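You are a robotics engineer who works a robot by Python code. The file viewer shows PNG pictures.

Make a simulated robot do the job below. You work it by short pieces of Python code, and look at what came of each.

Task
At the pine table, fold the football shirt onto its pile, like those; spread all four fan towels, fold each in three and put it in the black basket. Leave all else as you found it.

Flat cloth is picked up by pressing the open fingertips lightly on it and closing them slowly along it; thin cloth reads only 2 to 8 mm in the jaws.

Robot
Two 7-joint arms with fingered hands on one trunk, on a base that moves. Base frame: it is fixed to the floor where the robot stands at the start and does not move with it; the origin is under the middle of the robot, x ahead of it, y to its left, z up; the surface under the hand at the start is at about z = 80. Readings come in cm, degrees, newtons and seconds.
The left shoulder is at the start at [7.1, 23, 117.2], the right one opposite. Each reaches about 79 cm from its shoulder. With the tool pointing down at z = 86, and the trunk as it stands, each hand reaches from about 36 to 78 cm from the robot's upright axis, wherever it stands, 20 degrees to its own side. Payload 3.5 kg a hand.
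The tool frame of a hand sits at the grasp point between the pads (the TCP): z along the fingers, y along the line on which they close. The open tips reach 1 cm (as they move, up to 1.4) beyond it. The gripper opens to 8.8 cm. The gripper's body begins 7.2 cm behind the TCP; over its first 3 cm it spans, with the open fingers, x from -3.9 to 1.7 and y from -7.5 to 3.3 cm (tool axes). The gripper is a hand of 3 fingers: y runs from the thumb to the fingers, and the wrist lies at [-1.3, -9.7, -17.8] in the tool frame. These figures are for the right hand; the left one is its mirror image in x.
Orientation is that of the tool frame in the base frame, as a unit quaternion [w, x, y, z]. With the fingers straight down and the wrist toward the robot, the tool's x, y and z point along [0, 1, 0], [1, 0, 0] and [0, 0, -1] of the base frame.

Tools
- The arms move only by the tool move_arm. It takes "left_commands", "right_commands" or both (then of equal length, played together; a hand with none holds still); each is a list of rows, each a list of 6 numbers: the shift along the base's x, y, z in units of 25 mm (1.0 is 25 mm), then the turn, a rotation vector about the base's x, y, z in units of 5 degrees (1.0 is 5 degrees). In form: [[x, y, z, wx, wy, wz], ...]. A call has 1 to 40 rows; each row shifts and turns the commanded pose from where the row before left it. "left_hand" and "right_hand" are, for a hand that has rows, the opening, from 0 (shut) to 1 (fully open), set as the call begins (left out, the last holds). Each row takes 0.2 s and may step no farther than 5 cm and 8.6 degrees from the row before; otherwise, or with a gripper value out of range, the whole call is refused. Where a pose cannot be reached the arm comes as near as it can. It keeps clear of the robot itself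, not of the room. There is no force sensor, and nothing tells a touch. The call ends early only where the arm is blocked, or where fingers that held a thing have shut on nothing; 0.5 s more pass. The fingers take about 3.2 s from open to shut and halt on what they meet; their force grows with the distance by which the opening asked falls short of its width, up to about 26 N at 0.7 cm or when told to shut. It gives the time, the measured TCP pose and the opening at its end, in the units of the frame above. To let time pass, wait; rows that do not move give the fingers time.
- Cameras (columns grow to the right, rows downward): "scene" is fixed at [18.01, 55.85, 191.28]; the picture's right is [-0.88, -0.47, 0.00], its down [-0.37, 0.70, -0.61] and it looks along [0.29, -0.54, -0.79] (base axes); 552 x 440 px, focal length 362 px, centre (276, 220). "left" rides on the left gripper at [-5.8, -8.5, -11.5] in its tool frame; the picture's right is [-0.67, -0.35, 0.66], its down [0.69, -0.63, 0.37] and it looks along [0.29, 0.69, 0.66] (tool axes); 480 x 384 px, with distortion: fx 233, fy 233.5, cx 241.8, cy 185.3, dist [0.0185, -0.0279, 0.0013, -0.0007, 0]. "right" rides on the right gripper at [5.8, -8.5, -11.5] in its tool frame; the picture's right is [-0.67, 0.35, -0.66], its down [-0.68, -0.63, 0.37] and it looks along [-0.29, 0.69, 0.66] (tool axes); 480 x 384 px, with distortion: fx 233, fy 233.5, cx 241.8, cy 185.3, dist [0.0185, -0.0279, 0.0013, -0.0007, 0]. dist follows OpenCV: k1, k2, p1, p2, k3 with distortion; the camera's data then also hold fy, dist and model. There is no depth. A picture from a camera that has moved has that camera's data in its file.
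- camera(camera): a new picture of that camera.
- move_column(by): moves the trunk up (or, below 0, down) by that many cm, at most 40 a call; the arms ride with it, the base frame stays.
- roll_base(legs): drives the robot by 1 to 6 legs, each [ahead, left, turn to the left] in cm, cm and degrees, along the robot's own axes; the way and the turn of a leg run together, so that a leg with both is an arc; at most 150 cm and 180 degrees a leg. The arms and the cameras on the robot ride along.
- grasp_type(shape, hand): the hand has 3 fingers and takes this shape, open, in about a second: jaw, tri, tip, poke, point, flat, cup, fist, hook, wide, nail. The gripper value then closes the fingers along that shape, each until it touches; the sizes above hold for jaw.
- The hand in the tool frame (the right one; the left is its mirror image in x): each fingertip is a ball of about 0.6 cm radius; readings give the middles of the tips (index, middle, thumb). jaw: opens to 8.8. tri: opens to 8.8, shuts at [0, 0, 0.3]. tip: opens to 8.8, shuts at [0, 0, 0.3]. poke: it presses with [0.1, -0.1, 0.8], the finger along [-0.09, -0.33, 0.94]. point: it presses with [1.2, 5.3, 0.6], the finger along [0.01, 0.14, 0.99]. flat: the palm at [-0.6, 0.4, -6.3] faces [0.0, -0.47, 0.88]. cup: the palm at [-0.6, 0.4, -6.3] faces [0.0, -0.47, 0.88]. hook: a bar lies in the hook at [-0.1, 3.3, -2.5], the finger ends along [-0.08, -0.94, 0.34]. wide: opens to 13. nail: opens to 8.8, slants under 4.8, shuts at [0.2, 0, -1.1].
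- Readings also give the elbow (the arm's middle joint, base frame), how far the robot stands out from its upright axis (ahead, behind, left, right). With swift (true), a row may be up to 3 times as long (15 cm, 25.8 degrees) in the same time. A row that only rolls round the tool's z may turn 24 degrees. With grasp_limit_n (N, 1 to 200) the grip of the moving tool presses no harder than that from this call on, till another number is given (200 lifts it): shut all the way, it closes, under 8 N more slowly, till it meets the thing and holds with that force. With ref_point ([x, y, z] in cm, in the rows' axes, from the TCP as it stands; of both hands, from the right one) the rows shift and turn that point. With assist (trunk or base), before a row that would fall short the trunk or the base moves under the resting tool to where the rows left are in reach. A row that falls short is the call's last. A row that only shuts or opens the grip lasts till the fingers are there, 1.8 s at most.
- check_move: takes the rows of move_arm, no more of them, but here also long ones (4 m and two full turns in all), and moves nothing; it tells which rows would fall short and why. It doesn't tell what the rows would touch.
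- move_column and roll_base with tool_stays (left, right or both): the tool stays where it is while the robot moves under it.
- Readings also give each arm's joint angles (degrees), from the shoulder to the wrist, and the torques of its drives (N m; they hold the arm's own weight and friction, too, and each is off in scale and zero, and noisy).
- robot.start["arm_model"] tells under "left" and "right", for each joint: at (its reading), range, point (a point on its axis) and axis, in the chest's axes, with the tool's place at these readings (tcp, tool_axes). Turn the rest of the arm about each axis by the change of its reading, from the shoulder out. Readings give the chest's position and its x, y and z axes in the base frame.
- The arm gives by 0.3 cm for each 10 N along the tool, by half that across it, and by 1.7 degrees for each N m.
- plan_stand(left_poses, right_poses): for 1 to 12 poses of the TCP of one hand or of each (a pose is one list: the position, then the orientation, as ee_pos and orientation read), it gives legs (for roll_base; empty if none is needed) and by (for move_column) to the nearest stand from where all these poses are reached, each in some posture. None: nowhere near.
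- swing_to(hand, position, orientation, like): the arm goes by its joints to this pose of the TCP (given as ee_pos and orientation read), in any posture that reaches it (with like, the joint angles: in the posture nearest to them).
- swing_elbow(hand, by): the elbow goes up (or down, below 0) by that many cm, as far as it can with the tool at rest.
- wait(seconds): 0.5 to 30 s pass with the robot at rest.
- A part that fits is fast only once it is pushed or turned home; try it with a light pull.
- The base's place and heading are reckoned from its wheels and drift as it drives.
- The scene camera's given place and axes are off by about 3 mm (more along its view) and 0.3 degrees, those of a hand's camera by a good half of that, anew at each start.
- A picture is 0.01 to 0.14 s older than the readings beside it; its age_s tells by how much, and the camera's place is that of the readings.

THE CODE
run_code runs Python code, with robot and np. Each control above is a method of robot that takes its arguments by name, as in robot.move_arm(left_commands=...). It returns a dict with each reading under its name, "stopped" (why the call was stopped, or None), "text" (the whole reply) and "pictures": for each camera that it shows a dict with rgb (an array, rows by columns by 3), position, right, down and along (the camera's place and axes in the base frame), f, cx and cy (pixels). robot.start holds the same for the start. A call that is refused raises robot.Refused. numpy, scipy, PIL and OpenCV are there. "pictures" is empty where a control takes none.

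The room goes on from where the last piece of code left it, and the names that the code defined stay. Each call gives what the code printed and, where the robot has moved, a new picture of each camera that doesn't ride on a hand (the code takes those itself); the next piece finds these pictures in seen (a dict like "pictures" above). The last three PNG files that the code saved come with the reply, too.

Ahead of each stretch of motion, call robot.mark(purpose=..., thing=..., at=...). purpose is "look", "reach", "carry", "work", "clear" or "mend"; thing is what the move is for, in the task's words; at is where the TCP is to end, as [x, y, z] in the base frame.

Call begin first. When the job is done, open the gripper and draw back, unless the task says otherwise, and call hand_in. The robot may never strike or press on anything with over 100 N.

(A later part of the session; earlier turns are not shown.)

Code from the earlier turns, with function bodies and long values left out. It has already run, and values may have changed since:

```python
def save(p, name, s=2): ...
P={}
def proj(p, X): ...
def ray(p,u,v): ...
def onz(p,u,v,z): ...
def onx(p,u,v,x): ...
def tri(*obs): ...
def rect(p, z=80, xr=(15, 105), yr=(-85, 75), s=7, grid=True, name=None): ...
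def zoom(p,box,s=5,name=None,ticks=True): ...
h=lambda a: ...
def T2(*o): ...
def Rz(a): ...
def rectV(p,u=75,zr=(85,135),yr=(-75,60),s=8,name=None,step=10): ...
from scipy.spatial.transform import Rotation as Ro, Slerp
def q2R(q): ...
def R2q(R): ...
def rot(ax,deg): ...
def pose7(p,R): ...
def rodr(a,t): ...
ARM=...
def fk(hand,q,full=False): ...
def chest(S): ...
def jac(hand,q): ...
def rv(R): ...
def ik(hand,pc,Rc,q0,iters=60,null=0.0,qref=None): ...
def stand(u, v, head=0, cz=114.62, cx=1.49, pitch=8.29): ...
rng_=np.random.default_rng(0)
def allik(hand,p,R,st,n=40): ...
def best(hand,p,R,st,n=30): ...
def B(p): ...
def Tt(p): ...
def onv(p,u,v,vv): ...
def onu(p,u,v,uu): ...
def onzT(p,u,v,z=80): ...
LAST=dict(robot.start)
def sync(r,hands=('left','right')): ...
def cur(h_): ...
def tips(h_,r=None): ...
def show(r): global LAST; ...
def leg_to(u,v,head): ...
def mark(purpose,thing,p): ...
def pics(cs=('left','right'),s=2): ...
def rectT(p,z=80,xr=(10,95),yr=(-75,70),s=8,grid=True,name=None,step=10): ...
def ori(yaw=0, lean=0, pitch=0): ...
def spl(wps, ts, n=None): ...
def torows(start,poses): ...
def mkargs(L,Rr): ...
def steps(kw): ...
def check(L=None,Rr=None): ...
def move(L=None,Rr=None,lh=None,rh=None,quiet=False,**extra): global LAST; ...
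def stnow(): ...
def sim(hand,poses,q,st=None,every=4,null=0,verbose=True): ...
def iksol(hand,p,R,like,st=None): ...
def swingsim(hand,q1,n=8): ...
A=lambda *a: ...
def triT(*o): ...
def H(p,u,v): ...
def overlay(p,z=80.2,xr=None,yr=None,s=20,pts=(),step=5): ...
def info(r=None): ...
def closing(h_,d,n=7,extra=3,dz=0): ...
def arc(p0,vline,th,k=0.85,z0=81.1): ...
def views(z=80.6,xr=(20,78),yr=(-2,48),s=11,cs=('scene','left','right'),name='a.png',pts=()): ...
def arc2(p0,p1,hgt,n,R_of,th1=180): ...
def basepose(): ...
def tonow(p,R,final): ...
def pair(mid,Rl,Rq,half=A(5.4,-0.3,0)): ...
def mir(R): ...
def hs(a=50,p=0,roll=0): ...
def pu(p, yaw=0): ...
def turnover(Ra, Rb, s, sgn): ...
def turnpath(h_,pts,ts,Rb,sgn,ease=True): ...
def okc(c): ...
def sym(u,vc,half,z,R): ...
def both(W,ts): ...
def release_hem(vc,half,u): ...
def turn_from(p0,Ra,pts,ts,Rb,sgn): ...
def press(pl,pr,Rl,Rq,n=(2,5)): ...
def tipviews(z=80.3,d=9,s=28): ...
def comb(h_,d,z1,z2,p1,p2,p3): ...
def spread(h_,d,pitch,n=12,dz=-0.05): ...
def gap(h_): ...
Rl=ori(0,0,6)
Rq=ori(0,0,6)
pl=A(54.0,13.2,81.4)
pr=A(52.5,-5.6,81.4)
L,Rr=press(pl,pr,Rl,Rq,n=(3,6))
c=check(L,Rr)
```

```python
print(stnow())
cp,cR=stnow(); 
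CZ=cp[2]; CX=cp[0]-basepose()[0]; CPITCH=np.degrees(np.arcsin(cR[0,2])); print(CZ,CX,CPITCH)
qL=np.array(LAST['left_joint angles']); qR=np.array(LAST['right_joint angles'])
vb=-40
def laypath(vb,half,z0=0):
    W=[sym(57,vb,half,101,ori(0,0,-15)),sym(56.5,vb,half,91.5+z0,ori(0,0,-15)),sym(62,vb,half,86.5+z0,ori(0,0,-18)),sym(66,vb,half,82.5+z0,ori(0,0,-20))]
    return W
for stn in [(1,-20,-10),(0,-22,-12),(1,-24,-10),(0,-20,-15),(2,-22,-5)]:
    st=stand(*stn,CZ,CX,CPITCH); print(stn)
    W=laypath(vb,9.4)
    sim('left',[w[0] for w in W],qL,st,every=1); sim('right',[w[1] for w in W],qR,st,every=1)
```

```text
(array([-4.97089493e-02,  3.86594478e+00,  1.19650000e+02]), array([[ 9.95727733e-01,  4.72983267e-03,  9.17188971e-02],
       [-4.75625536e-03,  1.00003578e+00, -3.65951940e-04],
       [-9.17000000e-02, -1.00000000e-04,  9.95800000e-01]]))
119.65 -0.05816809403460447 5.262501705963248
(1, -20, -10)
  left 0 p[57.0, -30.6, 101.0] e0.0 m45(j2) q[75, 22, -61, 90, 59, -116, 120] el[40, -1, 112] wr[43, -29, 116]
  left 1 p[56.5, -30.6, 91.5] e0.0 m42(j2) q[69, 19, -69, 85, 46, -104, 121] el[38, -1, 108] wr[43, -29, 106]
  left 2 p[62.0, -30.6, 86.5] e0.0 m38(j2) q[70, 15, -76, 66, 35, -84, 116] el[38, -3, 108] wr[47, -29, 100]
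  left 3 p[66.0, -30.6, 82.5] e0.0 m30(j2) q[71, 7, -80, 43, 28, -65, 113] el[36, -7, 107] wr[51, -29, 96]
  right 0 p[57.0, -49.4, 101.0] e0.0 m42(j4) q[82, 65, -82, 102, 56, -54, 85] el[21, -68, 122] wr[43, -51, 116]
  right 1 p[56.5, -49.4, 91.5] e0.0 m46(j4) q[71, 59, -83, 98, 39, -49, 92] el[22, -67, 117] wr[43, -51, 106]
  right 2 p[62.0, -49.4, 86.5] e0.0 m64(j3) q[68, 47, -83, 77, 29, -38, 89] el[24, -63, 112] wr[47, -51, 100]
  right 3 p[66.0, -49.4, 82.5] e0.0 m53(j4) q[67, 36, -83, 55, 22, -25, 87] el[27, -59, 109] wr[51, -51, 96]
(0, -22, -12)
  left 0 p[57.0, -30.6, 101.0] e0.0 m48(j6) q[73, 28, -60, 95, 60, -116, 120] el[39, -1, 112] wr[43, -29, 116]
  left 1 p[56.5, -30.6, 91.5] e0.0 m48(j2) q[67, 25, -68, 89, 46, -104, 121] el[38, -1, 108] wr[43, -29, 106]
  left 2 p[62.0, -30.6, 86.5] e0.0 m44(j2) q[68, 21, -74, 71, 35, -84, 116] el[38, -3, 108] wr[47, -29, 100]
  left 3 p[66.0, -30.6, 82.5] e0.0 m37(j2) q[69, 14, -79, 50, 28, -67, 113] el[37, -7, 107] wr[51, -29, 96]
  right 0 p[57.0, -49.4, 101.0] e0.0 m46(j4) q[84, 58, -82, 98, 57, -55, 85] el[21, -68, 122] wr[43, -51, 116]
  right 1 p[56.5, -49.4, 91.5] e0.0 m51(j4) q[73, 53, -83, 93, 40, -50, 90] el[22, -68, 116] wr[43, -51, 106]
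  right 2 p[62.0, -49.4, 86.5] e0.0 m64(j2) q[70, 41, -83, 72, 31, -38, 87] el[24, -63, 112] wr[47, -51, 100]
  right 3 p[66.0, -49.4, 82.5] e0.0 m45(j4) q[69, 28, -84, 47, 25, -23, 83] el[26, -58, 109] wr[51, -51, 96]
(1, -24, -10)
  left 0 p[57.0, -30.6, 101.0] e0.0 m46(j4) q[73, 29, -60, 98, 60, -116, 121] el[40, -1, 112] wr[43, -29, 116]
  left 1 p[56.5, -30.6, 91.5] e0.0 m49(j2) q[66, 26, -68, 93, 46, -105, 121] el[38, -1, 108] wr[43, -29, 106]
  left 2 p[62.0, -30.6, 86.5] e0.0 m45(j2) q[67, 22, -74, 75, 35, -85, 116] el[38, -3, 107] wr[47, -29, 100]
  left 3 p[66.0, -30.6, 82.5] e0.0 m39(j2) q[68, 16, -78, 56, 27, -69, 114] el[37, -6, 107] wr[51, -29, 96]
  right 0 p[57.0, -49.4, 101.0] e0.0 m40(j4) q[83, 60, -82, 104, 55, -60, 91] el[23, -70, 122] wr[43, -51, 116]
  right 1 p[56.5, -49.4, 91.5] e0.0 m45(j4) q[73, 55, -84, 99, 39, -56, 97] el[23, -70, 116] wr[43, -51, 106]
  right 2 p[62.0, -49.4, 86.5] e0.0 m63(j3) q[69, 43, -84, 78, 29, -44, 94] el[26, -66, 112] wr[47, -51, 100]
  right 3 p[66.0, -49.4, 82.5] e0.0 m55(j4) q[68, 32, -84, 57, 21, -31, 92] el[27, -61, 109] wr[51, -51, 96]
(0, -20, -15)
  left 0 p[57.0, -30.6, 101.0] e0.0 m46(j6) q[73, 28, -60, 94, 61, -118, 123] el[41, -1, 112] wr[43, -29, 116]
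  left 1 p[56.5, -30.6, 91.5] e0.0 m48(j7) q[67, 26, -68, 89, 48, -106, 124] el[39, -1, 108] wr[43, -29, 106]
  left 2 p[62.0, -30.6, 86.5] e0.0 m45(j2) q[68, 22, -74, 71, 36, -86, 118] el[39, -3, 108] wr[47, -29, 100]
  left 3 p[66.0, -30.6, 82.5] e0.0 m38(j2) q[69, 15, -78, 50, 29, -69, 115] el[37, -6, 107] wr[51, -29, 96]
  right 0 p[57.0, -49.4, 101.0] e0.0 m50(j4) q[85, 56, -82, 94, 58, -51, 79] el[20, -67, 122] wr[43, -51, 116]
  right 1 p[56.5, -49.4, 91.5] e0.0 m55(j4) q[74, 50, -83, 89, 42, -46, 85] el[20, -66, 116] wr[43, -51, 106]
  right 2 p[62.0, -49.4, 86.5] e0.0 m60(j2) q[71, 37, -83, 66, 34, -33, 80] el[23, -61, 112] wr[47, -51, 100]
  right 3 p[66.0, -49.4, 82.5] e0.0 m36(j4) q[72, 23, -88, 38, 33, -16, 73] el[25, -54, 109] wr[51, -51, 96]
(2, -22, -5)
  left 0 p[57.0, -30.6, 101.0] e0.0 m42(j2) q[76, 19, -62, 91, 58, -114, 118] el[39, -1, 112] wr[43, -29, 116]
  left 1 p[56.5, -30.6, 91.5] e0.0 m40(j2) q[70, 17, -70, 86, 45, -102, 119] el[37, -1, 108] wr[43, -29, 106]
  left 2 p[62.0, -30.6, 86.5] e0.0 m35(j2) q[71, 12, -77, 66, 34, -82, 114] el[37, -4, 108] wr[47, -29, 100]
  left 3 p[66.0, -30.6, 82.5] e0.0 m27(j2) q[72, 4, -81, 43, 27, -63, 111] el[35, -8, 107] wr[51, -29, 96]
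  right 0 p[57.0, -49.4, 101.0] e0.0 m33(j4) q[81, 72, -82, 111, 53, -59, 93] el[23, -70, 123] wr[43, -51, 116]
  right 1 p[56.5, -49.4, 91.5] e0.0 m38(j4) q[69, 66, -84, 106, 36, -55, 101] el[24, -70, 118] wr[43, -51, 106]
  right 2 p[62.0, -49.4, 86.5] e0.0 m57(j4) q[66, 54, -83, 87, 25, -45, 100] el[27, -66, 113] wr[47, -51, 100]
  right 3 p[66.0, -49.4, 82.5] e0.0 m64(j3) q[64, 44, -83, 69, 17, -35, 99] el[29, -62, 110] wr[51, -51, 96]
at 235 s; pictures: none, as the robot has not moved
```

```python
def fridge_clear(W):
    # distance of upper arm / forearm axis to the fridge corner block (u<15.7, v<-62)
    best_=99
    for a,b in ((W[1],W[3]),(W[3],W[5])):
        for s in np.linspace(0,1,12):
            p=a+(b-a)*s; du=max(p[0]-15.7,0); dv=max(p[1]+62,0)
            best_=min(best_,np.hypot(du,dv))
    return best_
def laypath(vb,half,z0=0):
    return [sym(58,vb,half,101,ori(0,0,-3)),sym(57.5,vb,half,91.5+z0,ori(0,0,-3)),sym(62,vb,half,86.5+z0,ori(0,0,-12)),sym(66,vb,half,82.5+z0,ori(0,0,-22))]
res=[]
for u in (0,1.5):
  for v in (-20,-17,-14,-11,-8):
    for hd in (-10,-15,-20,-25):
        st=stand(u,v,hd,CZ,CX,CPITCH); W=laypath(vb,9.4)
        a=sim('left',[w[0] for w in W],qL,st,verbose=False); b=sim('right',[w[1] for w in W],qR,st,verbose=False)
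        print((u,v,hd),'eL %.1f eR %.1f mL %.0f mR %.0f j4L %.0f j4R %.0f clear %.1f'%(max(x[1] for x in a),max(x[1] for x in b),min(x[3] for x in a),min(x[3] for x in b),min(x[0][3] for x in a),min(x[0][3] for x in b),min(fridge_clear(x[2]) for x in b)), b[0][2][3].round(), 'j6R',[int(x[0][5]) for x in b])
```

```text
(0, -20, -10) eL 0.0 eR 0.0 mL 28 mR 50 j4L 38 j4R 52 clear 2.9 [ 23. -65. 123.] j6R [-58, -49, -37, -23]
(0, -20, -15) eL 0.0 eR 0.0 mL 37 mR 37 j4L 51 j4R 39 clear 2.9 [ 22. -64. 123.] j6R [-57, -48, -34, -17]
(0, -20, -20) eL 0.0 eR 0.2 mL 46 mR 9 j4L 60 j4R 11 clear 3.2 [ 21. -62. 122.] j6R [-57, -48, -31, -5]
(0, -20, -25) eL 0.0 eR 2.2 mL 44 mR 7 j4L 68 j4R 9 clear 4.0 [ 21. -60. 121.] j6R [-56, -47, -28, -5]
(0, -17, -10) eL 0.1 eR 0.0 mL 9 mR 47 j4L 11 j4R 49 clear 3.8 [ 22. -63. 123.] j6R [-55, -46, -33, -19]
(0, -17, -15) eL 0.0 eR 0.0 mL 30 mR 34 j4L 39 j4R 36 clear 4.1 [ 21. -62. 123.] j6R [-55, -45, -30, -12]
(0, -17, -20) eL 0.0 eR 0.6 mL 39 mR 9 j4L 52 j4R 11 clear 4.4 [ 21. -60. 122.] j6R [-54, -45, -28, 6]
(0, -17, -25) eL 0.0 eR 3.4 mL 44 mR 13 j4L 61 j4R 15 clear 5.5 [ 20. -58. 121.] j6R [-54, -44, -26, -6]
(0, -14, -10) eL 2.0 eR 0.0 mL 0 mR 43 j4L 2 j4R 45 clear 4.7 [ 21. -61. 124.] j6R [-52, -42, -28, -13]
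(0, -14, -15) eL 0.0 eR 0.0 mL 9 mR 28 j4L 11 j4R 30 clear 5.0 [ 21. -60. 123.] j6R [-52, -42, -27, -4]
(0, -14, -20) eL 0.0 eR 2.4 mL 32 mR 14 j4L 40 j4R 16 clear 5.7 [ 20. -58. 122.] j6R [-52, -42, -25, -10]
(0, -14, -25) eL 0.0 eR 3.8 mL 41 mR 15 j4L 52 j4R 17 clear 6.9 [ 19. -56. 121.] j6R [-53, -43, -26, -7]
(0, -11, -10) eL 3.9 eR 0.0 mL 10 mR 38 j4L 14 j4R 40 clear 5.7 [ 20. -59. 124.] j6R [-49, -38, -24, -7]
(0, -11, -15) eL 2.1 eR 0.0 mL 0 mR 8 j4L 2 j4R 16 clear 6.1 [ 20. -58. 123.] j6R [-50, -39, -23, 12]
(0, -11, -20) eL 0.1 eR 4.4 mL 9 mR 3 j4L 11 j4R 5 clear 7.2 [ 19. -56. 122.] j6R [-51, -40, -24, -16]
(0, -11, -25) eL 0.0 eR 7.3 mL 34 mR 7 j4L 39 j4R 9 clear 9.0 [ 19. -54. 121.] j6R [-52, -41, -28, -14]
(0, -8, -10) eL 5.9 eR 0.0 mL 13 mR 30 j4L 27 j4R 32 clear 7.0 [ 20. -56. 124.] j6R [-47, -36, -20, 5]
(0, -8, -15) eL 4.0 eR 2.5 mL 12 mR 4 j4L 14 j4R 6 clear 7.9 [ 19. -55. 123.] j6R [-48, -37, -21, -20]
(0, -8, -20) eL 2.2 eR 7.0 mL 0 mR 17 j4L 2 j4R 19 clear 9.3 [ 19. -53. 122.] j6R [-50, -39, -25, -16]
(0, -8, -25) eL 0.2 eR 8.1 mL 13 mR 8 j4L 15 j4R 10 clear 11.6 [ 19. -51. 121.] j6R [-52, -42, -29, -16]
(1.5, -20, -10) eL 0.0 eR 0.0 mL 30 mR 52 j4L 46 j4R 58 clear 3.0 [ 24. -66. 124.] j6R [-58, -50, -39, -27]
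(1.5, -20, -15) eL 0.0 eR 0.0 mL 39 mR 46 j4L 56 j4R 48 clear 3.0 [ 23. -65. 123.] j6R [-58, -50, -37, -22]
(1.5, -20, -20) eL 0.0 eR 0.0 mL 44 mR 32 j4L 65 j4R 34 clear 2.9 [ 22. -64. 122.] j6R [-57, -49, -34, -14]
(1.5, -20, -25) eL 0.0 eR 0.7 mL 41 mR 9 j4L 72 j4R 11 clear 3.6 [ 21. -62. 122.] j6R [-57, -48, -30, -5]
(1.5, -17, -10) eL 0.0 eR 0.0 mL 22 mR 53 j4L 32 j4R 56 clear 3.9 [ 23. -64. 124.] j6R [-55, -47, -35, -22]
(1.5, -17, -15) eL 0.0 eR 0.0 mL 32 mR 44 j4L 46 j4R 46 clear 3.8 [ 22. -63. 123.] j6R [-55, -46, -33, -17]
(1.5, -17, -20) eL 0.0 eR 0.0 mL 41 mR 28 j4L 57 j4R 30 clear 4.1 [ 21. -62. 122.] j6R [-55, -46, -30, -8]
(1.5, -17, -25) eL 0.0 eR 1.9 mL 41 mR 13 j4L 65 j4R 15 clear 4.7 [ 20. -60. 122.] j6R [-55, -45, -27, -7]
(1.5, -14, -10) eL 1.0 eR 0.0 mL 2 mR 51 j4L 4 j4R 53 clear 4.7 [ 22. -62. 124.] j6R [-52, -43, -30, -17]
(1.5, -14, -15) eL 0.0 eR 0.0 mL 23 mR 40 j4L 32 j4R 42 clear 4.7 [ 21. -61. 123.] j6R [-52, -43, -29, -12]
(1.5, -14, -20) eL 0.0 eR 0.0 mL 34 mR 18 j4L 46 j4R 20 clear 5.3 [ 20. -59. 122.] j6R [-53, -43, -26, 6]
(1.5, -14, -25) eL 0.0 eR 3.2 mL 42 mR 7 j4L 57 j4R 9 clear 6.0 [ 20. -58. 122.] j6R [-53, -43, -25, -12]
(1.5, -11, -10) eL 3.2 eR 0.0 mL 15 mR 47 j4L 27 j4R 49 clear 5.5 [ 21. -60. 124.] j6R [-49, -39, -25, -12]
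(1.5, -11, -15) eL 1.1 eR 0.0 mL 2 mR 34 j4L 4 j4R 36 clear 5.7 [ 20. -58. 123.] j6R [-50, -40, -24, -4]
(1.5, -11, -20) eL 0.0 eR 1.3 mL 25 mR 14 j4L 31 j4R 16 clear 6.4 [ 20. -57. 122.] j6R [-51, -40, -23, -13]
(1.5, -11, -25) eL 0.0 eR 3.7 mL 36 mR 10 j4L 46 j4R 12 clear 7.7 [ 19. -55. 122.] j6R [-51, -41, -25, -13]
(1.5, -8, -10) eL 4.8 eR 0.0 mL 0 mR 41 j4L 2 j4R 43 clear 6.5 [ 20. -57. 124.] j6R [-47, -36, -21, -4]
(1.5, -8, -15) eL 3.2 eR 0.0 mL 14 mR 20 j4L 23 j4R 26 clear 7.2 [ 20. -56. 123.] j6R [-48, -37, -21, 12]
(1.5, -8, -20) eL 1.3 eR 3.9 mL 0 mR 4 j4L 2 j4R 6 clear 8.3 [ 19. -54. 122.] j6R [-49, -38, -23, -20]
(1.5, -8, -25) eL 0.0 eR 8.3 mL 26 mR 3 j4L 29 j4R 5 clear 10.1 [ 19. -52. 121.] j6R [-51, -40, -27, -19]
at 235 s; pictures: none, as the robot has not moved
```

```python
print(ARM['right']['rng'].T)
st=stand(1,-18,-12,CZ,CX,CPITCH)
for (p,R) in [(A(58,-49.4,101),ori(0,0,-3)),(A(58,-49.4,101),ori(0,0,-20)),(A(66,-49.4,82.5),ori(0,0,-22))]:
    cp,cR=st; pc=cR.T@(p-cp); Rc=cR.T@R; lo,hi=ARM['right']['rng'].T; out=[]
    for i in range(150):
        q0=lo+(hi-lo)*rng_.uniform(.1,.9,7)
        q,e,pts=ik('right',pc,Rc,q0,60,null=0)
        if e<0.1 and q[5]<0: W=pts@cR.T+cp; out.append((W[3][2],q,W))
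    out.sort(key=lambda x:x[0]); print(p)
    last=-9
    for z,q,W in out:
        if z-last>1.5: last=z; print('  el',W[3].round(),'q',q.round().astype(int).tolist(),'m',np.minimum(q-lo,hi-q).min().round(),'clear',round(fridge_clear(W),1))
```

```text
[[ -66.  -23. -147.    2. -164. -164. -172.]
 [ 170.  147.  147.  144.  164.  164.  172.]]
[ 58.  -49.4 101. ]
  el [ 25. -47. 101.] q [53, 6, 12, 86, 44, -113, 30] m 29.0 clear 16.5
  el [ 26. -39. 103.] q [59, -9, 32, 86, 25, -112, 12] m 14.0 clear 19.6
  el [ 27. -35. 105.] q [66, -17, 47, 87, 13, -108, 0] m 6.0 clear 19.7
  el [ 27. -34. 107.] q [70, -20, 55, 87, 7, -105, -6] m 3.0 clear 19.7
  el [ 27. -32. 108.] q [75, -23, 63, 87, 1, -102, -11] m 0.0 clear 19.7
  el [ 22. -62. 110.] q [60, 43, -35, 86, 72, -88, 55] m 58.0 clear 4.6
  el [ 22. -63. 112.] q [63, 47, -42, 87, 74, -83, 56] m 57.0 clear 3.9
  el [ 22. -64. 114.] q [66, 50, -48, 87, 76, -78, 58] m 57.0 clear 3.5
  el [ 22. -64. 116.] q [71, 53, -56, 87, 78, -73, 59] m 57.0 clear 3.2
  el [ 22. -64. 119.] q [76, 56, -65, 87, 79, -67, 61] m 57.0 clear 3.2
  el [ 22. -64. 121.] q [81, 57, -74, 87, 81, -62, 62] m 57.0 clear 3.3
  el [ 22. -64. 123.] q [87, 58, -83, 87, 82, -56, 63] m 57.0 clear 3.6
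  el [ 23. -63. 126.] q [94, 59, -93, 87, 83, -50, 64] m 54.0 clear 4.1
  el [ 23. -62. 129.] q [103, 57, -108, 87, 86, -41, 65] m 39.0 clear 5.2
  el [ 25. -54. 137.] q [124, 42, -147, 86, 97, -12, 63] m 0.0 clear 11.7
[ 58.  -49.4 101. ]
  el [ 20. -46.  97.] q [42, 4, 10, 98, 37, -92, 19] m 27.0 clear 16.3
  el [ 19. -54.  99.] q [41, 21, -6, 98, 45, -86, 35] m 44.0 clear 8.4
  el [ 23. -35. 100.] q [52, -18, 38, 98, 22, -93, -7] m 5.0 clear 19.6
  el [ 24. -33. 102.] q [57, -23, 46, 99, 18, -92, -13] m 0.0 clear 19.6
  el [ 18. -61. 104.] q [45, 38, -23, 98, 50, -76, 50] m 46.0 clear 2.8
  el [ 18. -62. 105.] q [47, 42, -28, 98, 51, -73, 53] m 46.0 clear 1.7
  el [ 18. -64. 107.] q [50, 46, -33, 98, 51, -70, 57] m 46.0 clear 1.0
  el [ 18. -65. 109.] q [53, 50, -38, 98, 52, -67, 60] m 46.0 clear 1.1
  el [ 18. -66. 111.] q [56, 53, -45, 99, 52, -64, 64] m 45.0 clear 0.6
  el [ 19. -66. 113.] q [61, 57, -52, 99, 51, -60, 69] m 45.0 clear 0.1
  el [ 19. -67. 115.] q [64, 59, -57, 99, 51, -58, 71] m 45.0 clear 0.0
  el [ 19. -67. 117.] q [68, 61, -64, 99, 50, -55, 75] m 45.0 clear 0.2
  el [ 20. -67. 120.] q [76, 63, -75, 99, 48, -51, 81] m 45.0 clear 0.6
  el [ 20. -66. 123.] q [84, 64, -86, 99, 46, -46, 88] m 45.0 clear 1.0
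  el [ 28. -28. 124.] q [118, -21, 137, 98, -12, -68, -76] m 2.0 clear 20.2
  el [ 29. -29. 126.] q [121, -18, 142, 98, -13, -65, -81] m 5.0 clear 20.2
  el [ 22. -64. 129.] q [103, 61, -114, 99, 36, -37, 109] m 33.0 clear 3.4
  el [ 23. -62. 132.] q [110, 58, -125, 99, 29, -33, 121] m 22.0 clear 5.0
  el [ 25. -56. 136.] q [123, 46, -147, 98, 9, -29, 156] m 0.0 clear 10.0
[ 66.  -49.4  82.5]
  el [ 22. -46.  99.] q [46, 5, 8, 50, 26, -37, -7] m 28.0 clear 16.5
  el [ 22. -52. 100.] q [48, 18, -21, 50, 30, -31, 18] m 41.0 clear 12.1
  el [ 22. -54. 102.] q [50, 23, -36, 50, 30, -28, 32] m 46.0 clear 10.5
  el [ 23. -55. 103.] q [54, 27, -47, 50, 28, -26, 45] m 48.0 clear 9.8
  el [ 24. -56. 105.] q [58, 31, -61, 51, 25, -23, 60] m 49.0 clear 9.4
  el [ 25. -56. 107.] q [63, 33, -74, 51, 20, -21, 76] m 49.0 clear 9.5
  el [ 29. -37. 109.] q [80, -13, 117, 51, 1, -40, -85] m 10.0 clear 19.8
  el [ 27. -56. 111.] q [73, 34, -97, 51, 8, -19, 109] m 49.0 clear 10.6
  el [ 28. -55. 113.] q [77, 32, -109, 51, 1, -19, 127] m 38.0 clear 11.4
at 235 s; pictures: none, as the robot has not moved
```

```python
L=spl([cur('left'),(A(51.8,13.2,85),ori(0,0,3)),(A(51.5,13.0,90),ori(0,0,0))],[0,4,8])
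Rr=spl([cur('right'),(A(50.5,-5.6,85),ori(0,0,3)),(A(50.8,-5.9,90),ori(0,0,0))],[0,4,8])
mark('carry','red fan towel',A(51.5,13,90))
move(L,Rr); print(gap('left'),gap('right')); pics()
P['scene']=robot.camera(camera='scene')['pictures']['scene']; zoom(P['scene'],(190,270,320,400),7,'a.png')
```

```text
t 237.2 stopped None base [-1.37, 3.51, 21.4]
  left [51.45 12.84 90.21] open 0.0 q [60, 41, -63, 106, 61, -97, 104] el [ 30.  41. 109.]
  right [50.7  -5.79 90.26] open 0.0 q [79, 47, -86, 108, 63, -83, 115] el [ 32. -33. 117.]
  > left joints allow a turn about the tool's z of: [300.0, -50.0]
  > right joints allow a turn about the tool's z of: [50.0, -50.0]
1.86 1.82
at 238 s; pictures: scene, left.png, right.png, a.png
```

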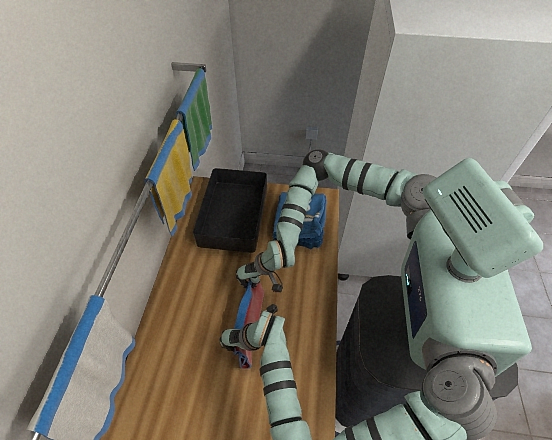

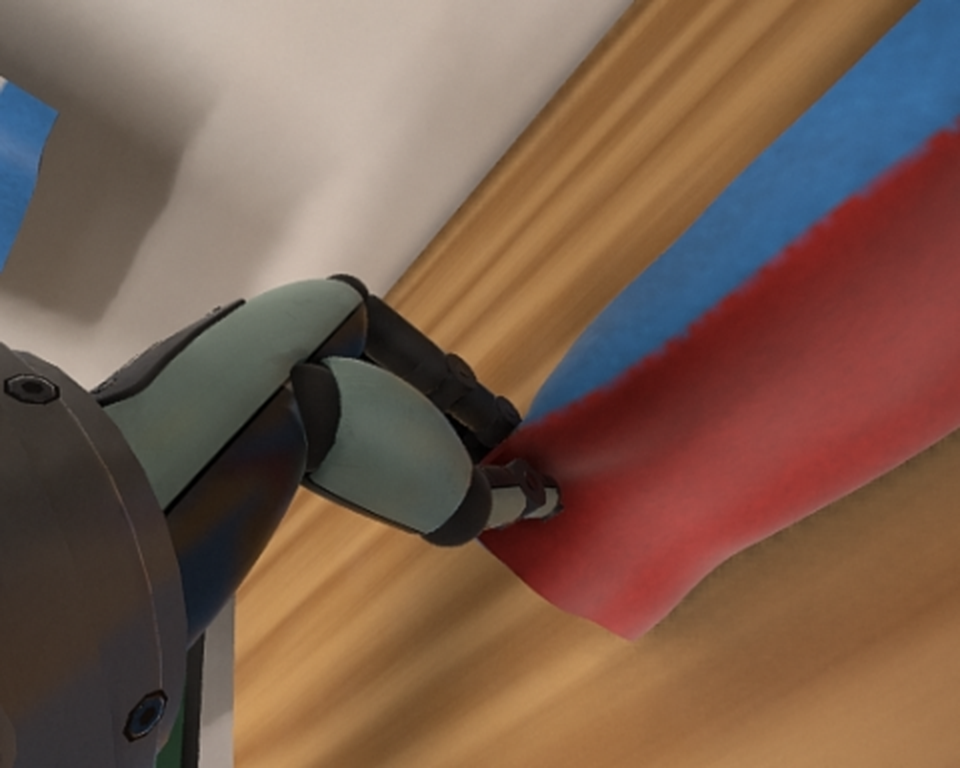

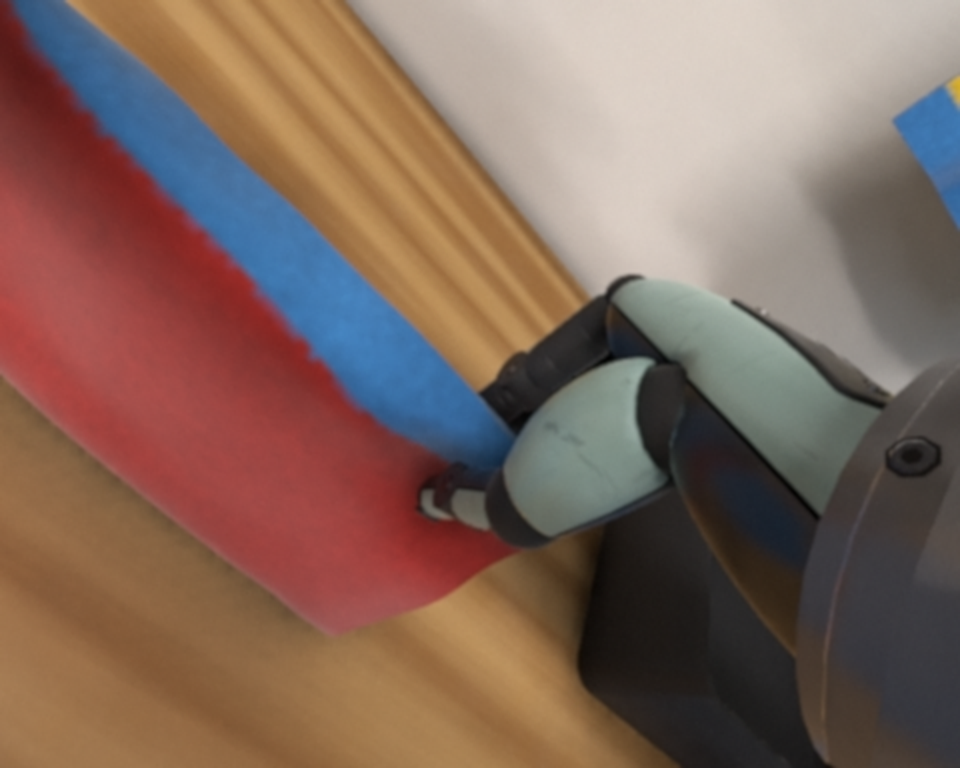

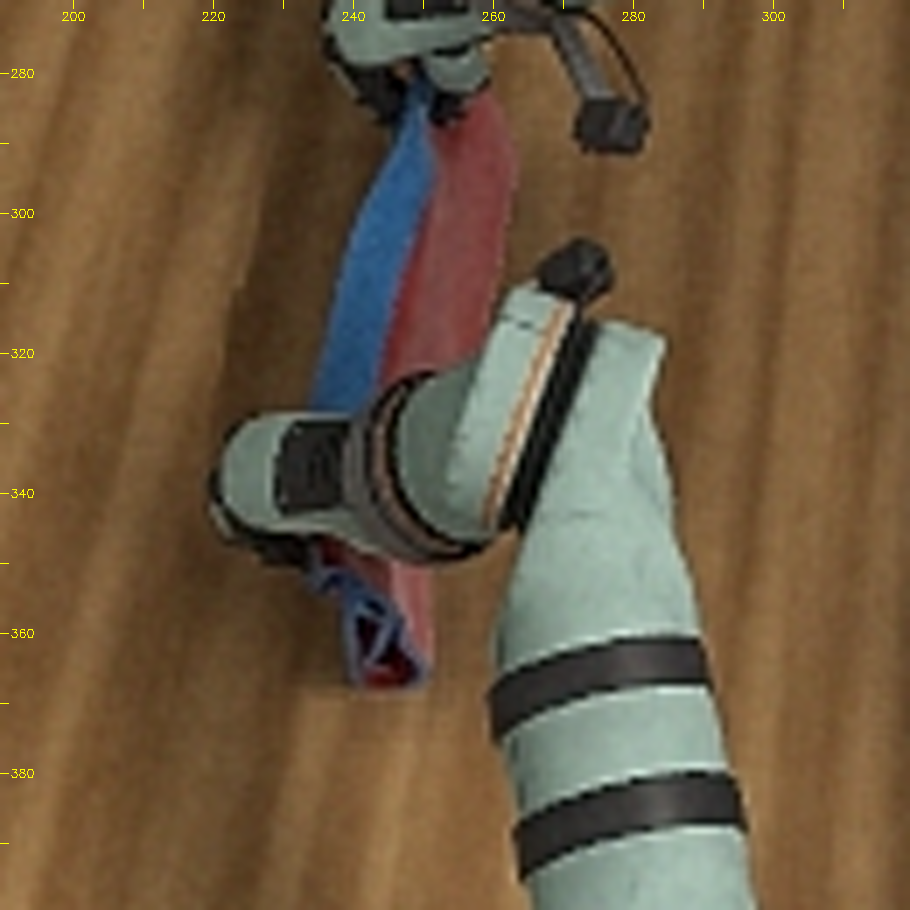

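```python
FS=(1,-18,-12); vb=-40.2; half=9.45
(pl,Rl),(pr,Rq)=sym(57,vb,half,100.5,ori(0,0,-8))
pl,Rl=tonow(pl,Rl,FS); pr,Rq=tonow(pr,Rq,FS); print(pl,pr)
def mid(h_,p,R,dz=5.5,f=0.2):
    p0,R0_=cur(h_); q=p0+(p-p0)*f; q[2]=p0[2]+dz
    return q, Slerp([0,1],Ro.from_matrix([R0_,R]))(0.3).as_matrix()
L=spl([cur('left'),mid('left',pl,Rl),(pl,Rl)],[0,4,12]); Rr=spl([cur('right'),mid('right',pr,Rq),(pr,Rq)],[0,4,12])
c=check(L,Rr)
if okc(c):
    mark('carry','red fan towel',pl)
    move(L,Rr); print(gap('left'),gap('right'))
    r=robot.swing_elbow(hand='right',by=float(102-LAST['right_elbow'][2])); show(r); print(gap('left'),gap('right'))
```

```text
[ 57.43485413   2.88943963 100.5       ] [ 61.34825065 -15.60097215 100.5       ]
{'left_commands': (np.float64(1.7), np.float64(1.3), 12), 'right_commands': (np.float64(1.9), np.float64(1.3), 12)} every row is in reach
t 241.0 stopped None base [-1.37, 3.51, 21.4]
  left [ 57.36   2.7  100.66] open 0.0 q [79, 22, -62, 86, 68, -115, 121] el [ 35.  28. 114.]
  right [ 61.36 -15.6  100.69] open 0.0 q [83, 62, -79, 95, 71, -55, 70] el [ 29. -39. 122.]
  > left joints allow a turn about the tool's z of: [140.0, -40.0]
  > right joints allow a turn about the tool's z of: [90.0, -100.0]
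1.84 1.81
t 243.1 stopped None base [-1.37, 3.51, 21.4]
  left [ 57.35   2.77 100.67] open 0.0 q [79, 22, -62, 86, 68, -115, 121] el [ 35.  28. 114.]
  right [ 61.29 -15.56 100.66] open 0.0 q [48, 27, -11, 94, 59, -99, 45] el [ 27. -30. 102.]
1.84 1.81
at 244 s; pictures: scene
```

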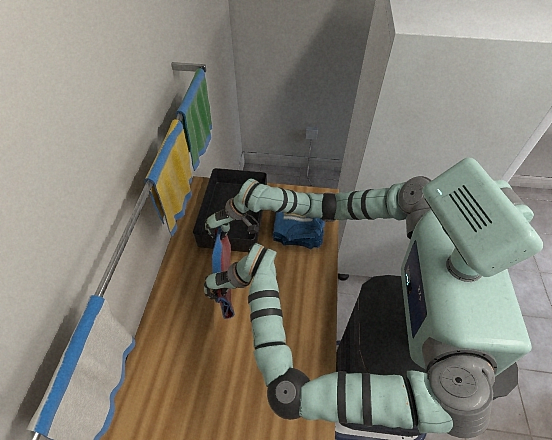

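```python
pics(); P['scene']=robot.camera(camera='scene')['pictures']['scene']; zoom(P['scene'],(170,200,290,340),7,'a.png')
qL=np.array(LAST['left_joint angles']); qR=np.array(LAST['right_joint angles'])
st=stand(*FS,CZ,CX,CPITCH)
W=[sym(57,vb,half,100.5,ori(0,0,-8)),sym(57.5,vb,half,91.5,ori(0,0,-8)),sym(62,vb,half,86.5,ori(0,0,-14)),sym(66,vb,half,82.5,ori(0,0,-20))]
a=sim('left',[w[0] for w in W],qL,st,every=1); b=sim('right',[w[1] for w in W],qR,st,every=1); print([round(fridge_clear(x[2]),1) for x in b])
print(onzT(P['scene'],395,34,142), onzT(P['scene'],340,272,3))
```

```text
left 0 p[57.0, -30.8, 100.5] e0.0 m45(j2) q[79, 22, -62, 84, 67, -114, 120] el[41, -1, 114] wr[45, -29, 117]
  left 1 p[57.5, -30.8, 91.5] e0.0 m42(j2) q[73, 19, -68, 78, 55, -101, 117] el[39, -2, 110] wr[45, -29, 108]
  left 2 p[62.0, -30.8, 86.5] e0.0 m37(j2) q[72, 14, -74, 62, 41, -83, 114] el[38, -4, 108] wr[48, -29, 101]
  left 3 p[66.0, -30.8, 82.5] e0.0 m28(j2) q[72, 5, -80, 39, 29, -65, 113] el[36, -8, 107] wr[51, -29, 96]
  right 0 p[57.0, -49.7, 100.5] e0.0 m50(j2) q[48, 27, -11, 93, 58, -98, 45] el[21, -57, 102] wr[45, -51, 117]
  right 1 p[57.5, -49.7, 91.5] e0.0 m48(j2) q[41, 25, -15, 86, 48, -81, 37] el[18, -56, 99] wr[45, -51, 108]
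  right 2 p[62.0, -49.7, 86.5] e0.0 m45(j2) q[43, 22, -18, 70, 38, -58, 27] el[20, -54, 99] wr[48, -51, 101]
  right 3 p[66.0, -49.7, 82.5] e0.0 m41(j2) q[49, 18, -21, 49, 32, -33, 18] el[22, -52, 101] wr[51, -51, 96]
[np.float64(7.4), np.float64(6.9), np.float64(9.1), np.float64(12.2)]
[ 15.33032584 -62.76390306 142.        ] [ 11.55916191 -64.53216646   3.        ]
at 244 s; pictures: left.png, right.png, a.png
```

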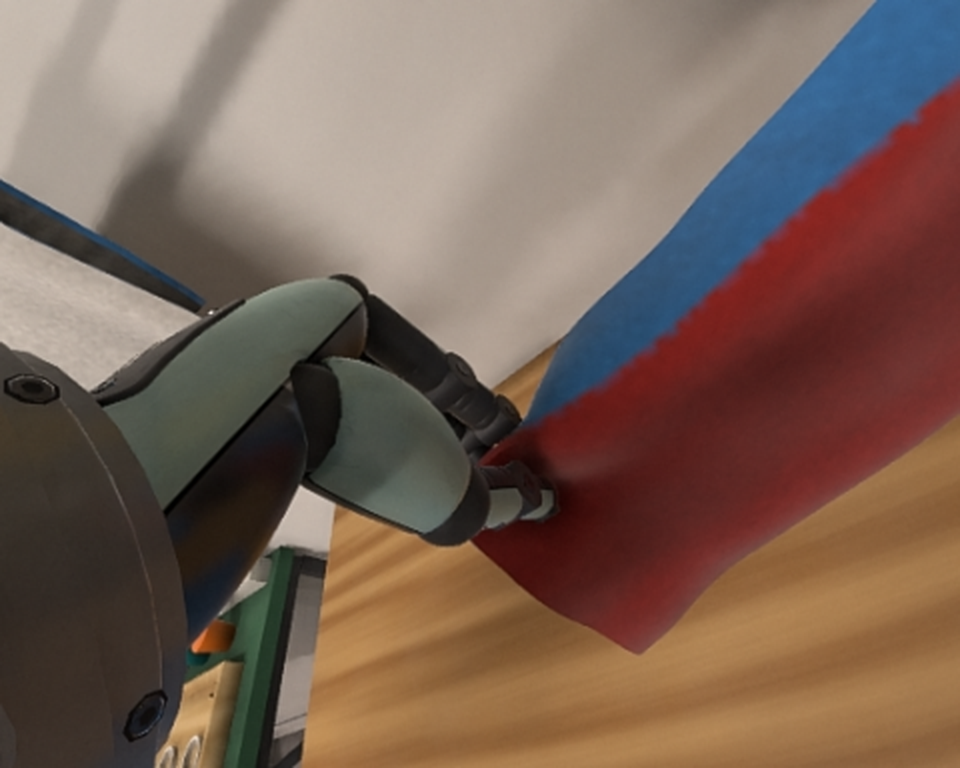

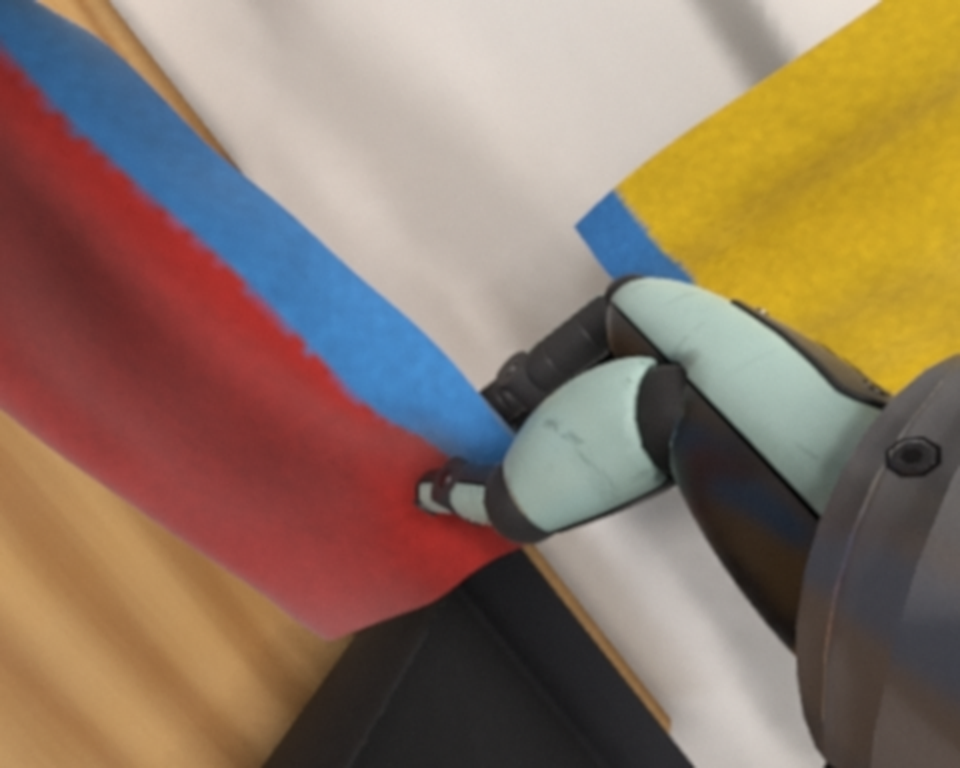

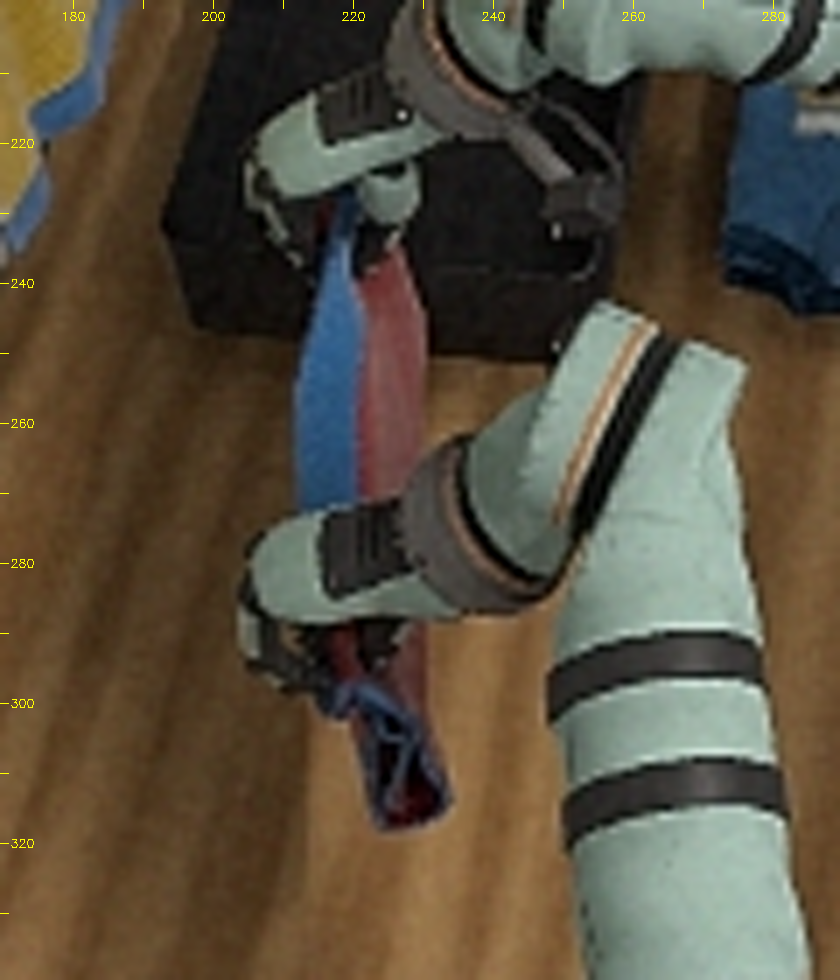

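```python
FS=(1,-16.7,-12.5)
lg=leg_to(*FS); print(lg)
mark('carry','red fan towel',A(57,-30,100.5))
r=robot.roll_base(legs=[lg]); show(r); sync(r); print(basepose(),gap('left'),gap('right')); pics()
P['scene']=robot.camera(camera='scene')['pictures']['scene']; zoom(P['scene'],(170,110,420,290),4,'a.png')
```

```text
[3.2291010702899547, -20.27674474764878, -12.45]
t 245.8 stopped None base [7.39, -15.51, 9.1]
  left [ 56.68 -30.51 100.72] open 0.0 q [79, 22, -62, 86, 68, -116, 121] el [ 41.  -1. 114.]
  right [ 56.66 -49.28 100.67] open 0.0 q [48, 28, -11, 94, 59, -99, 46] el [ 20. -56. 102.]
(np.float64(1.2063081368485187), np.float64(-17.138174368320946), np.float64(-12.35)) 1.92 1.72
at 246 s; pictures: scene, left.png, right.png, a.png
```

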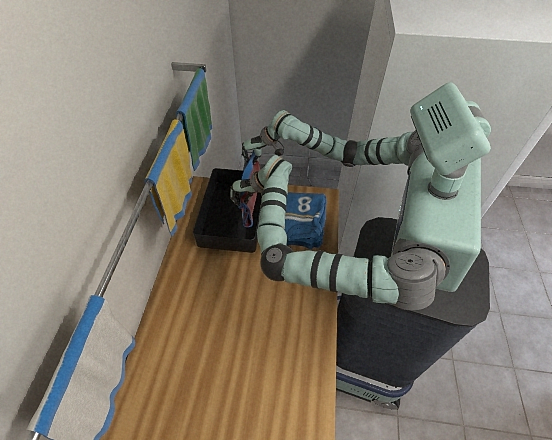

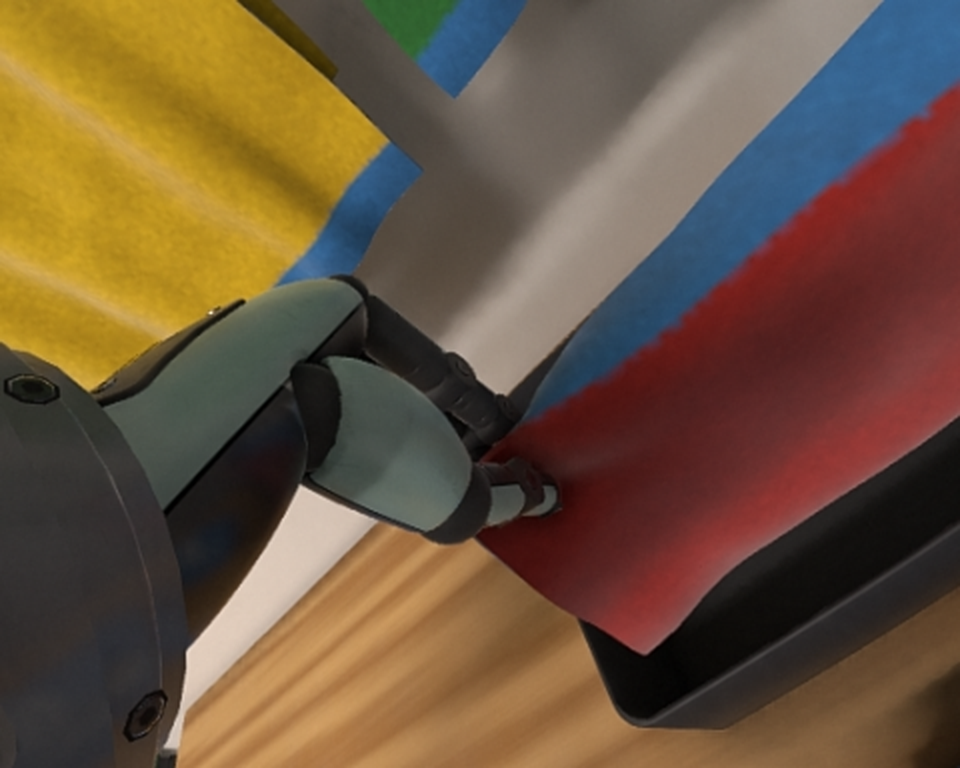

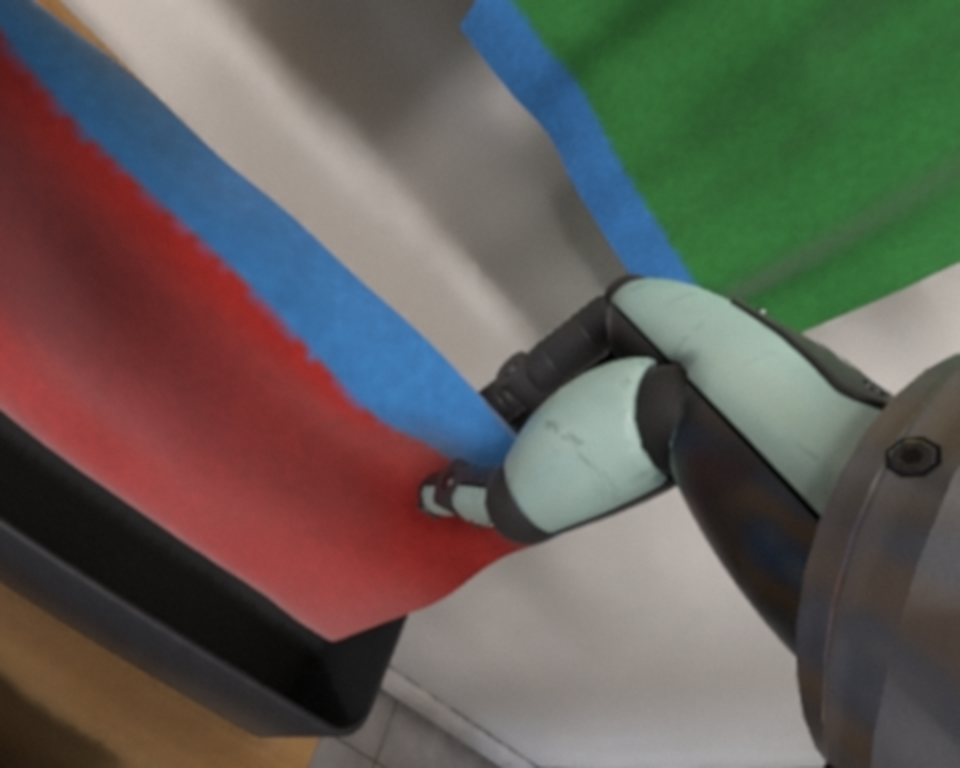

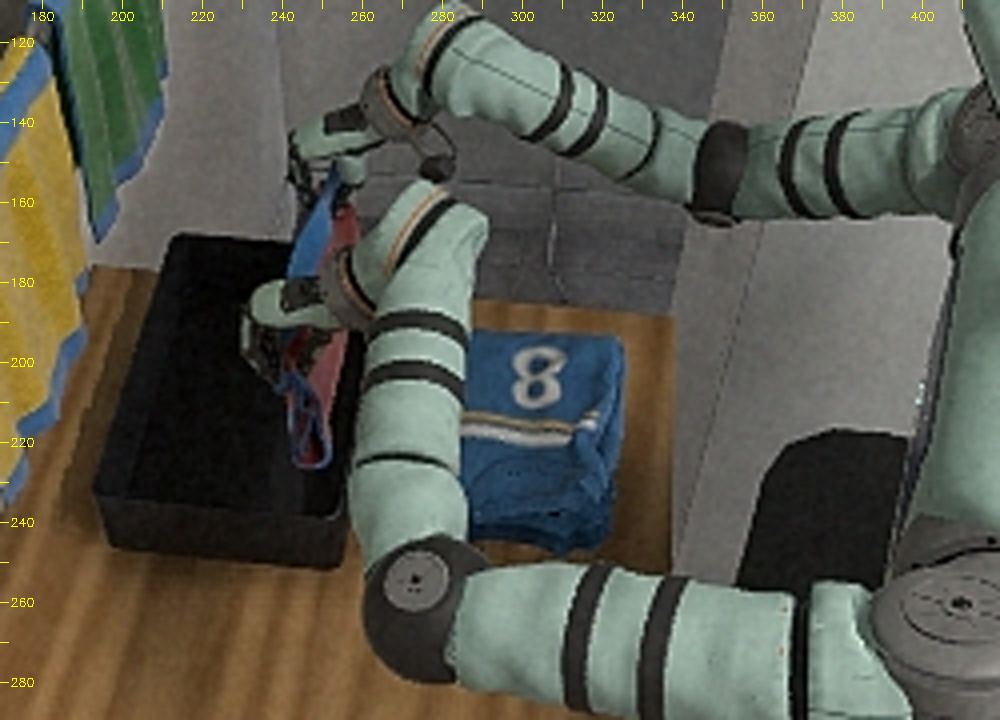

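```python
views(z=87.7,xr=(45,80),yr=(-62,-18),s=12,pts=[cur('left')[0],cur('right')[0]])
# bottom corners of the packet
print(onv(P['left'],h(645),h(655),-27.3), onv(P['right'],h(335),h(640),-52.3))
print('rim near edge', [onzT(P['left'],h(a),h(b),87.7).round(1) for a,b in [(650,722),(950,540),(582,625),(615,712)]],[onzT(P['right'],h(a),h(b),87.7).round(1) for a,b in [(330,730),(10,530),(405,620),(366,718)]])
print('bottom outer', onzT(P['left'],h(720),h(728),80).round(1), onzT(P['right'],h(262),h(737),80).round(1))
```

```text
[ 53.19769782 -27.3         90.52433841] [ 53.77945193 -52.3         90.88992832]
rim near edge [array([ 51.9, -24.8,  87.7]), array([ 51.6, -38.6,  87.7]), array([ 56.8, -23.6,  87.7]), array([ 52.9, -23.4,  87.7])] [array([ 51.9, -55.4,  87.7]), array([ 51.9, -40.6,  87.7]), array([ 57.6, -56.9,  87.7]), array([ 53. , -56.9,  87.7])]
bottom outer [ 51.8 -24.6  80. ] [ 51.8 -55.8  80. ]
at 246 s; pictures: a.png
```

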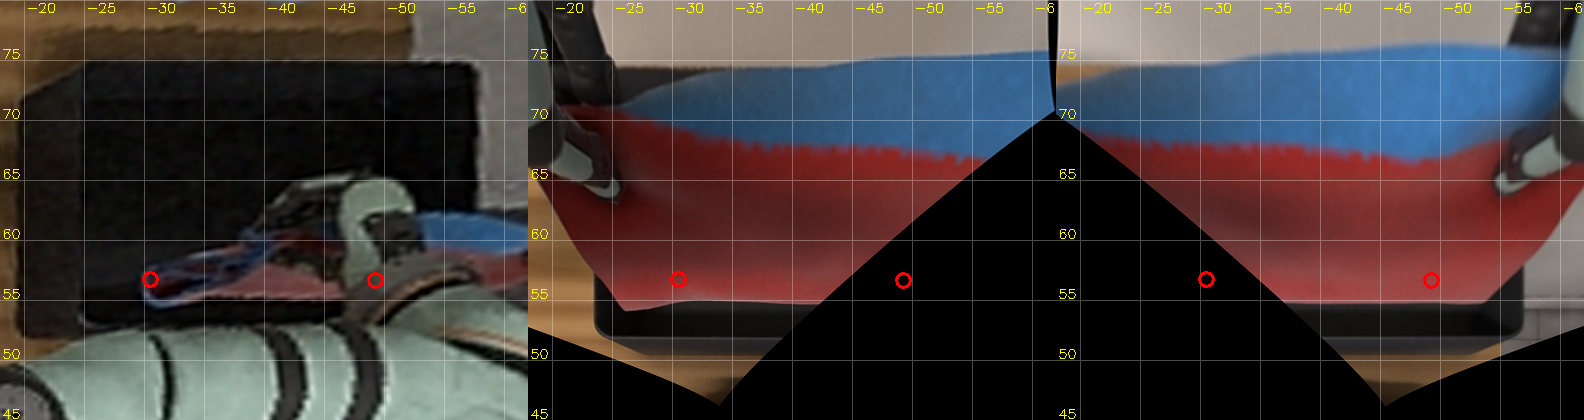

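```python
vb=-40.25; half=9.4
W=[sym(58.3,vb,half,96,ori(0,0,-8)),sym(58.3,vb,half,91,ori(0,0,-8)),sym(60,vb,half,88.8,ori(0,0,-9)),sym(62.7,vb,half,85.6,ori(0,0,-12)),sym(64.7,vb,half,82.5,ori(0,0,-14))]
L,Rr=both(W,[4,8,11,15,19])
qL=np.array(LAST['left_joint angles']); qR=np.array(LAST['right_joint angles'])
a=sim('left',L,qL,every=6); b=sim('right',Rr,qR,every=6); print([round(fridge_clear(x[2]),1) for x in b])
c=check(L,Rr)
```

```text
left 0 p[57.3, -30.6, 99.6] e0.0 m44(j2) q[79, 21, -63, 83, 66, -112, 119] el[41, -1, 114] wr[45, -29, 116]
  left 6 p[58.3, -30.8, 92.1] e0.0 m41(j2) q[74, 18, -68, 75, 55, -99, 116] el[39, -2, 110] wr[46, -30, 108]
  left 12 p[61.4, -30.8, 87.2] e0.0 m37(j2) q[73, 14, -73, 62, 46, -85, 112] el[38, -3, 109] wr[49, -30, 103]
  left 18 p[64.7, -30.8, 82.5] e0.0 m29(j2) q[73, 6, -78, 41, 37, -67, 108] el[37, -7, 108] wr[51, -30, 97]
  right 0 p[57.3, -49.4, 99.5] e0.0 m50(j2) q[48, 27, -12, 91, 57, -95, 43] el[21, -56, 102] wr[45, -51, 116]
  right 6 p[58.3, -49.6, 92.1] e0.0 m48(j2) q[43, 25, -15, 83, 49, -80, 35] el[19, -55, 100] wr[46, -51, 108]
  right 12 p[61.4, -49.6, 87.2] e0.0 m45(j2) q[45, 22, -18, 69, 42, -63, 28] el[20, -54, 100] wr[49, -51, 103]
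  right 18 p[64.7, -49.6, 82.5] e0.0 m41(j2) q[50, 18, -21, 50, 38, -43, 18] el[23, -51, 101] wr[51, -51, 97]
[np.float64(7.7), np.float64(7.8), np.float64(7.9), np.float64(7.8), np.float64(7.7), np.float64(7.6), np.float64(7.6), np.float64(7.6), np.float64(7.8), np.float64(8.2), np.float64(8.6), np.float64(9.0), np.float64(9.4), np.float64(9.9), np.float64(10.4), np.float64(10.9), np.float64(11.4), np.float64(11.9), np.float64(12.4)]
{'left_commands': (np.float64(1.4), np.float64(0.8), 19), 'right_commands': (np.float64(1.4), np.float64(0.8), 19)} every row is in reach
at 246 s; pictures: scene
```

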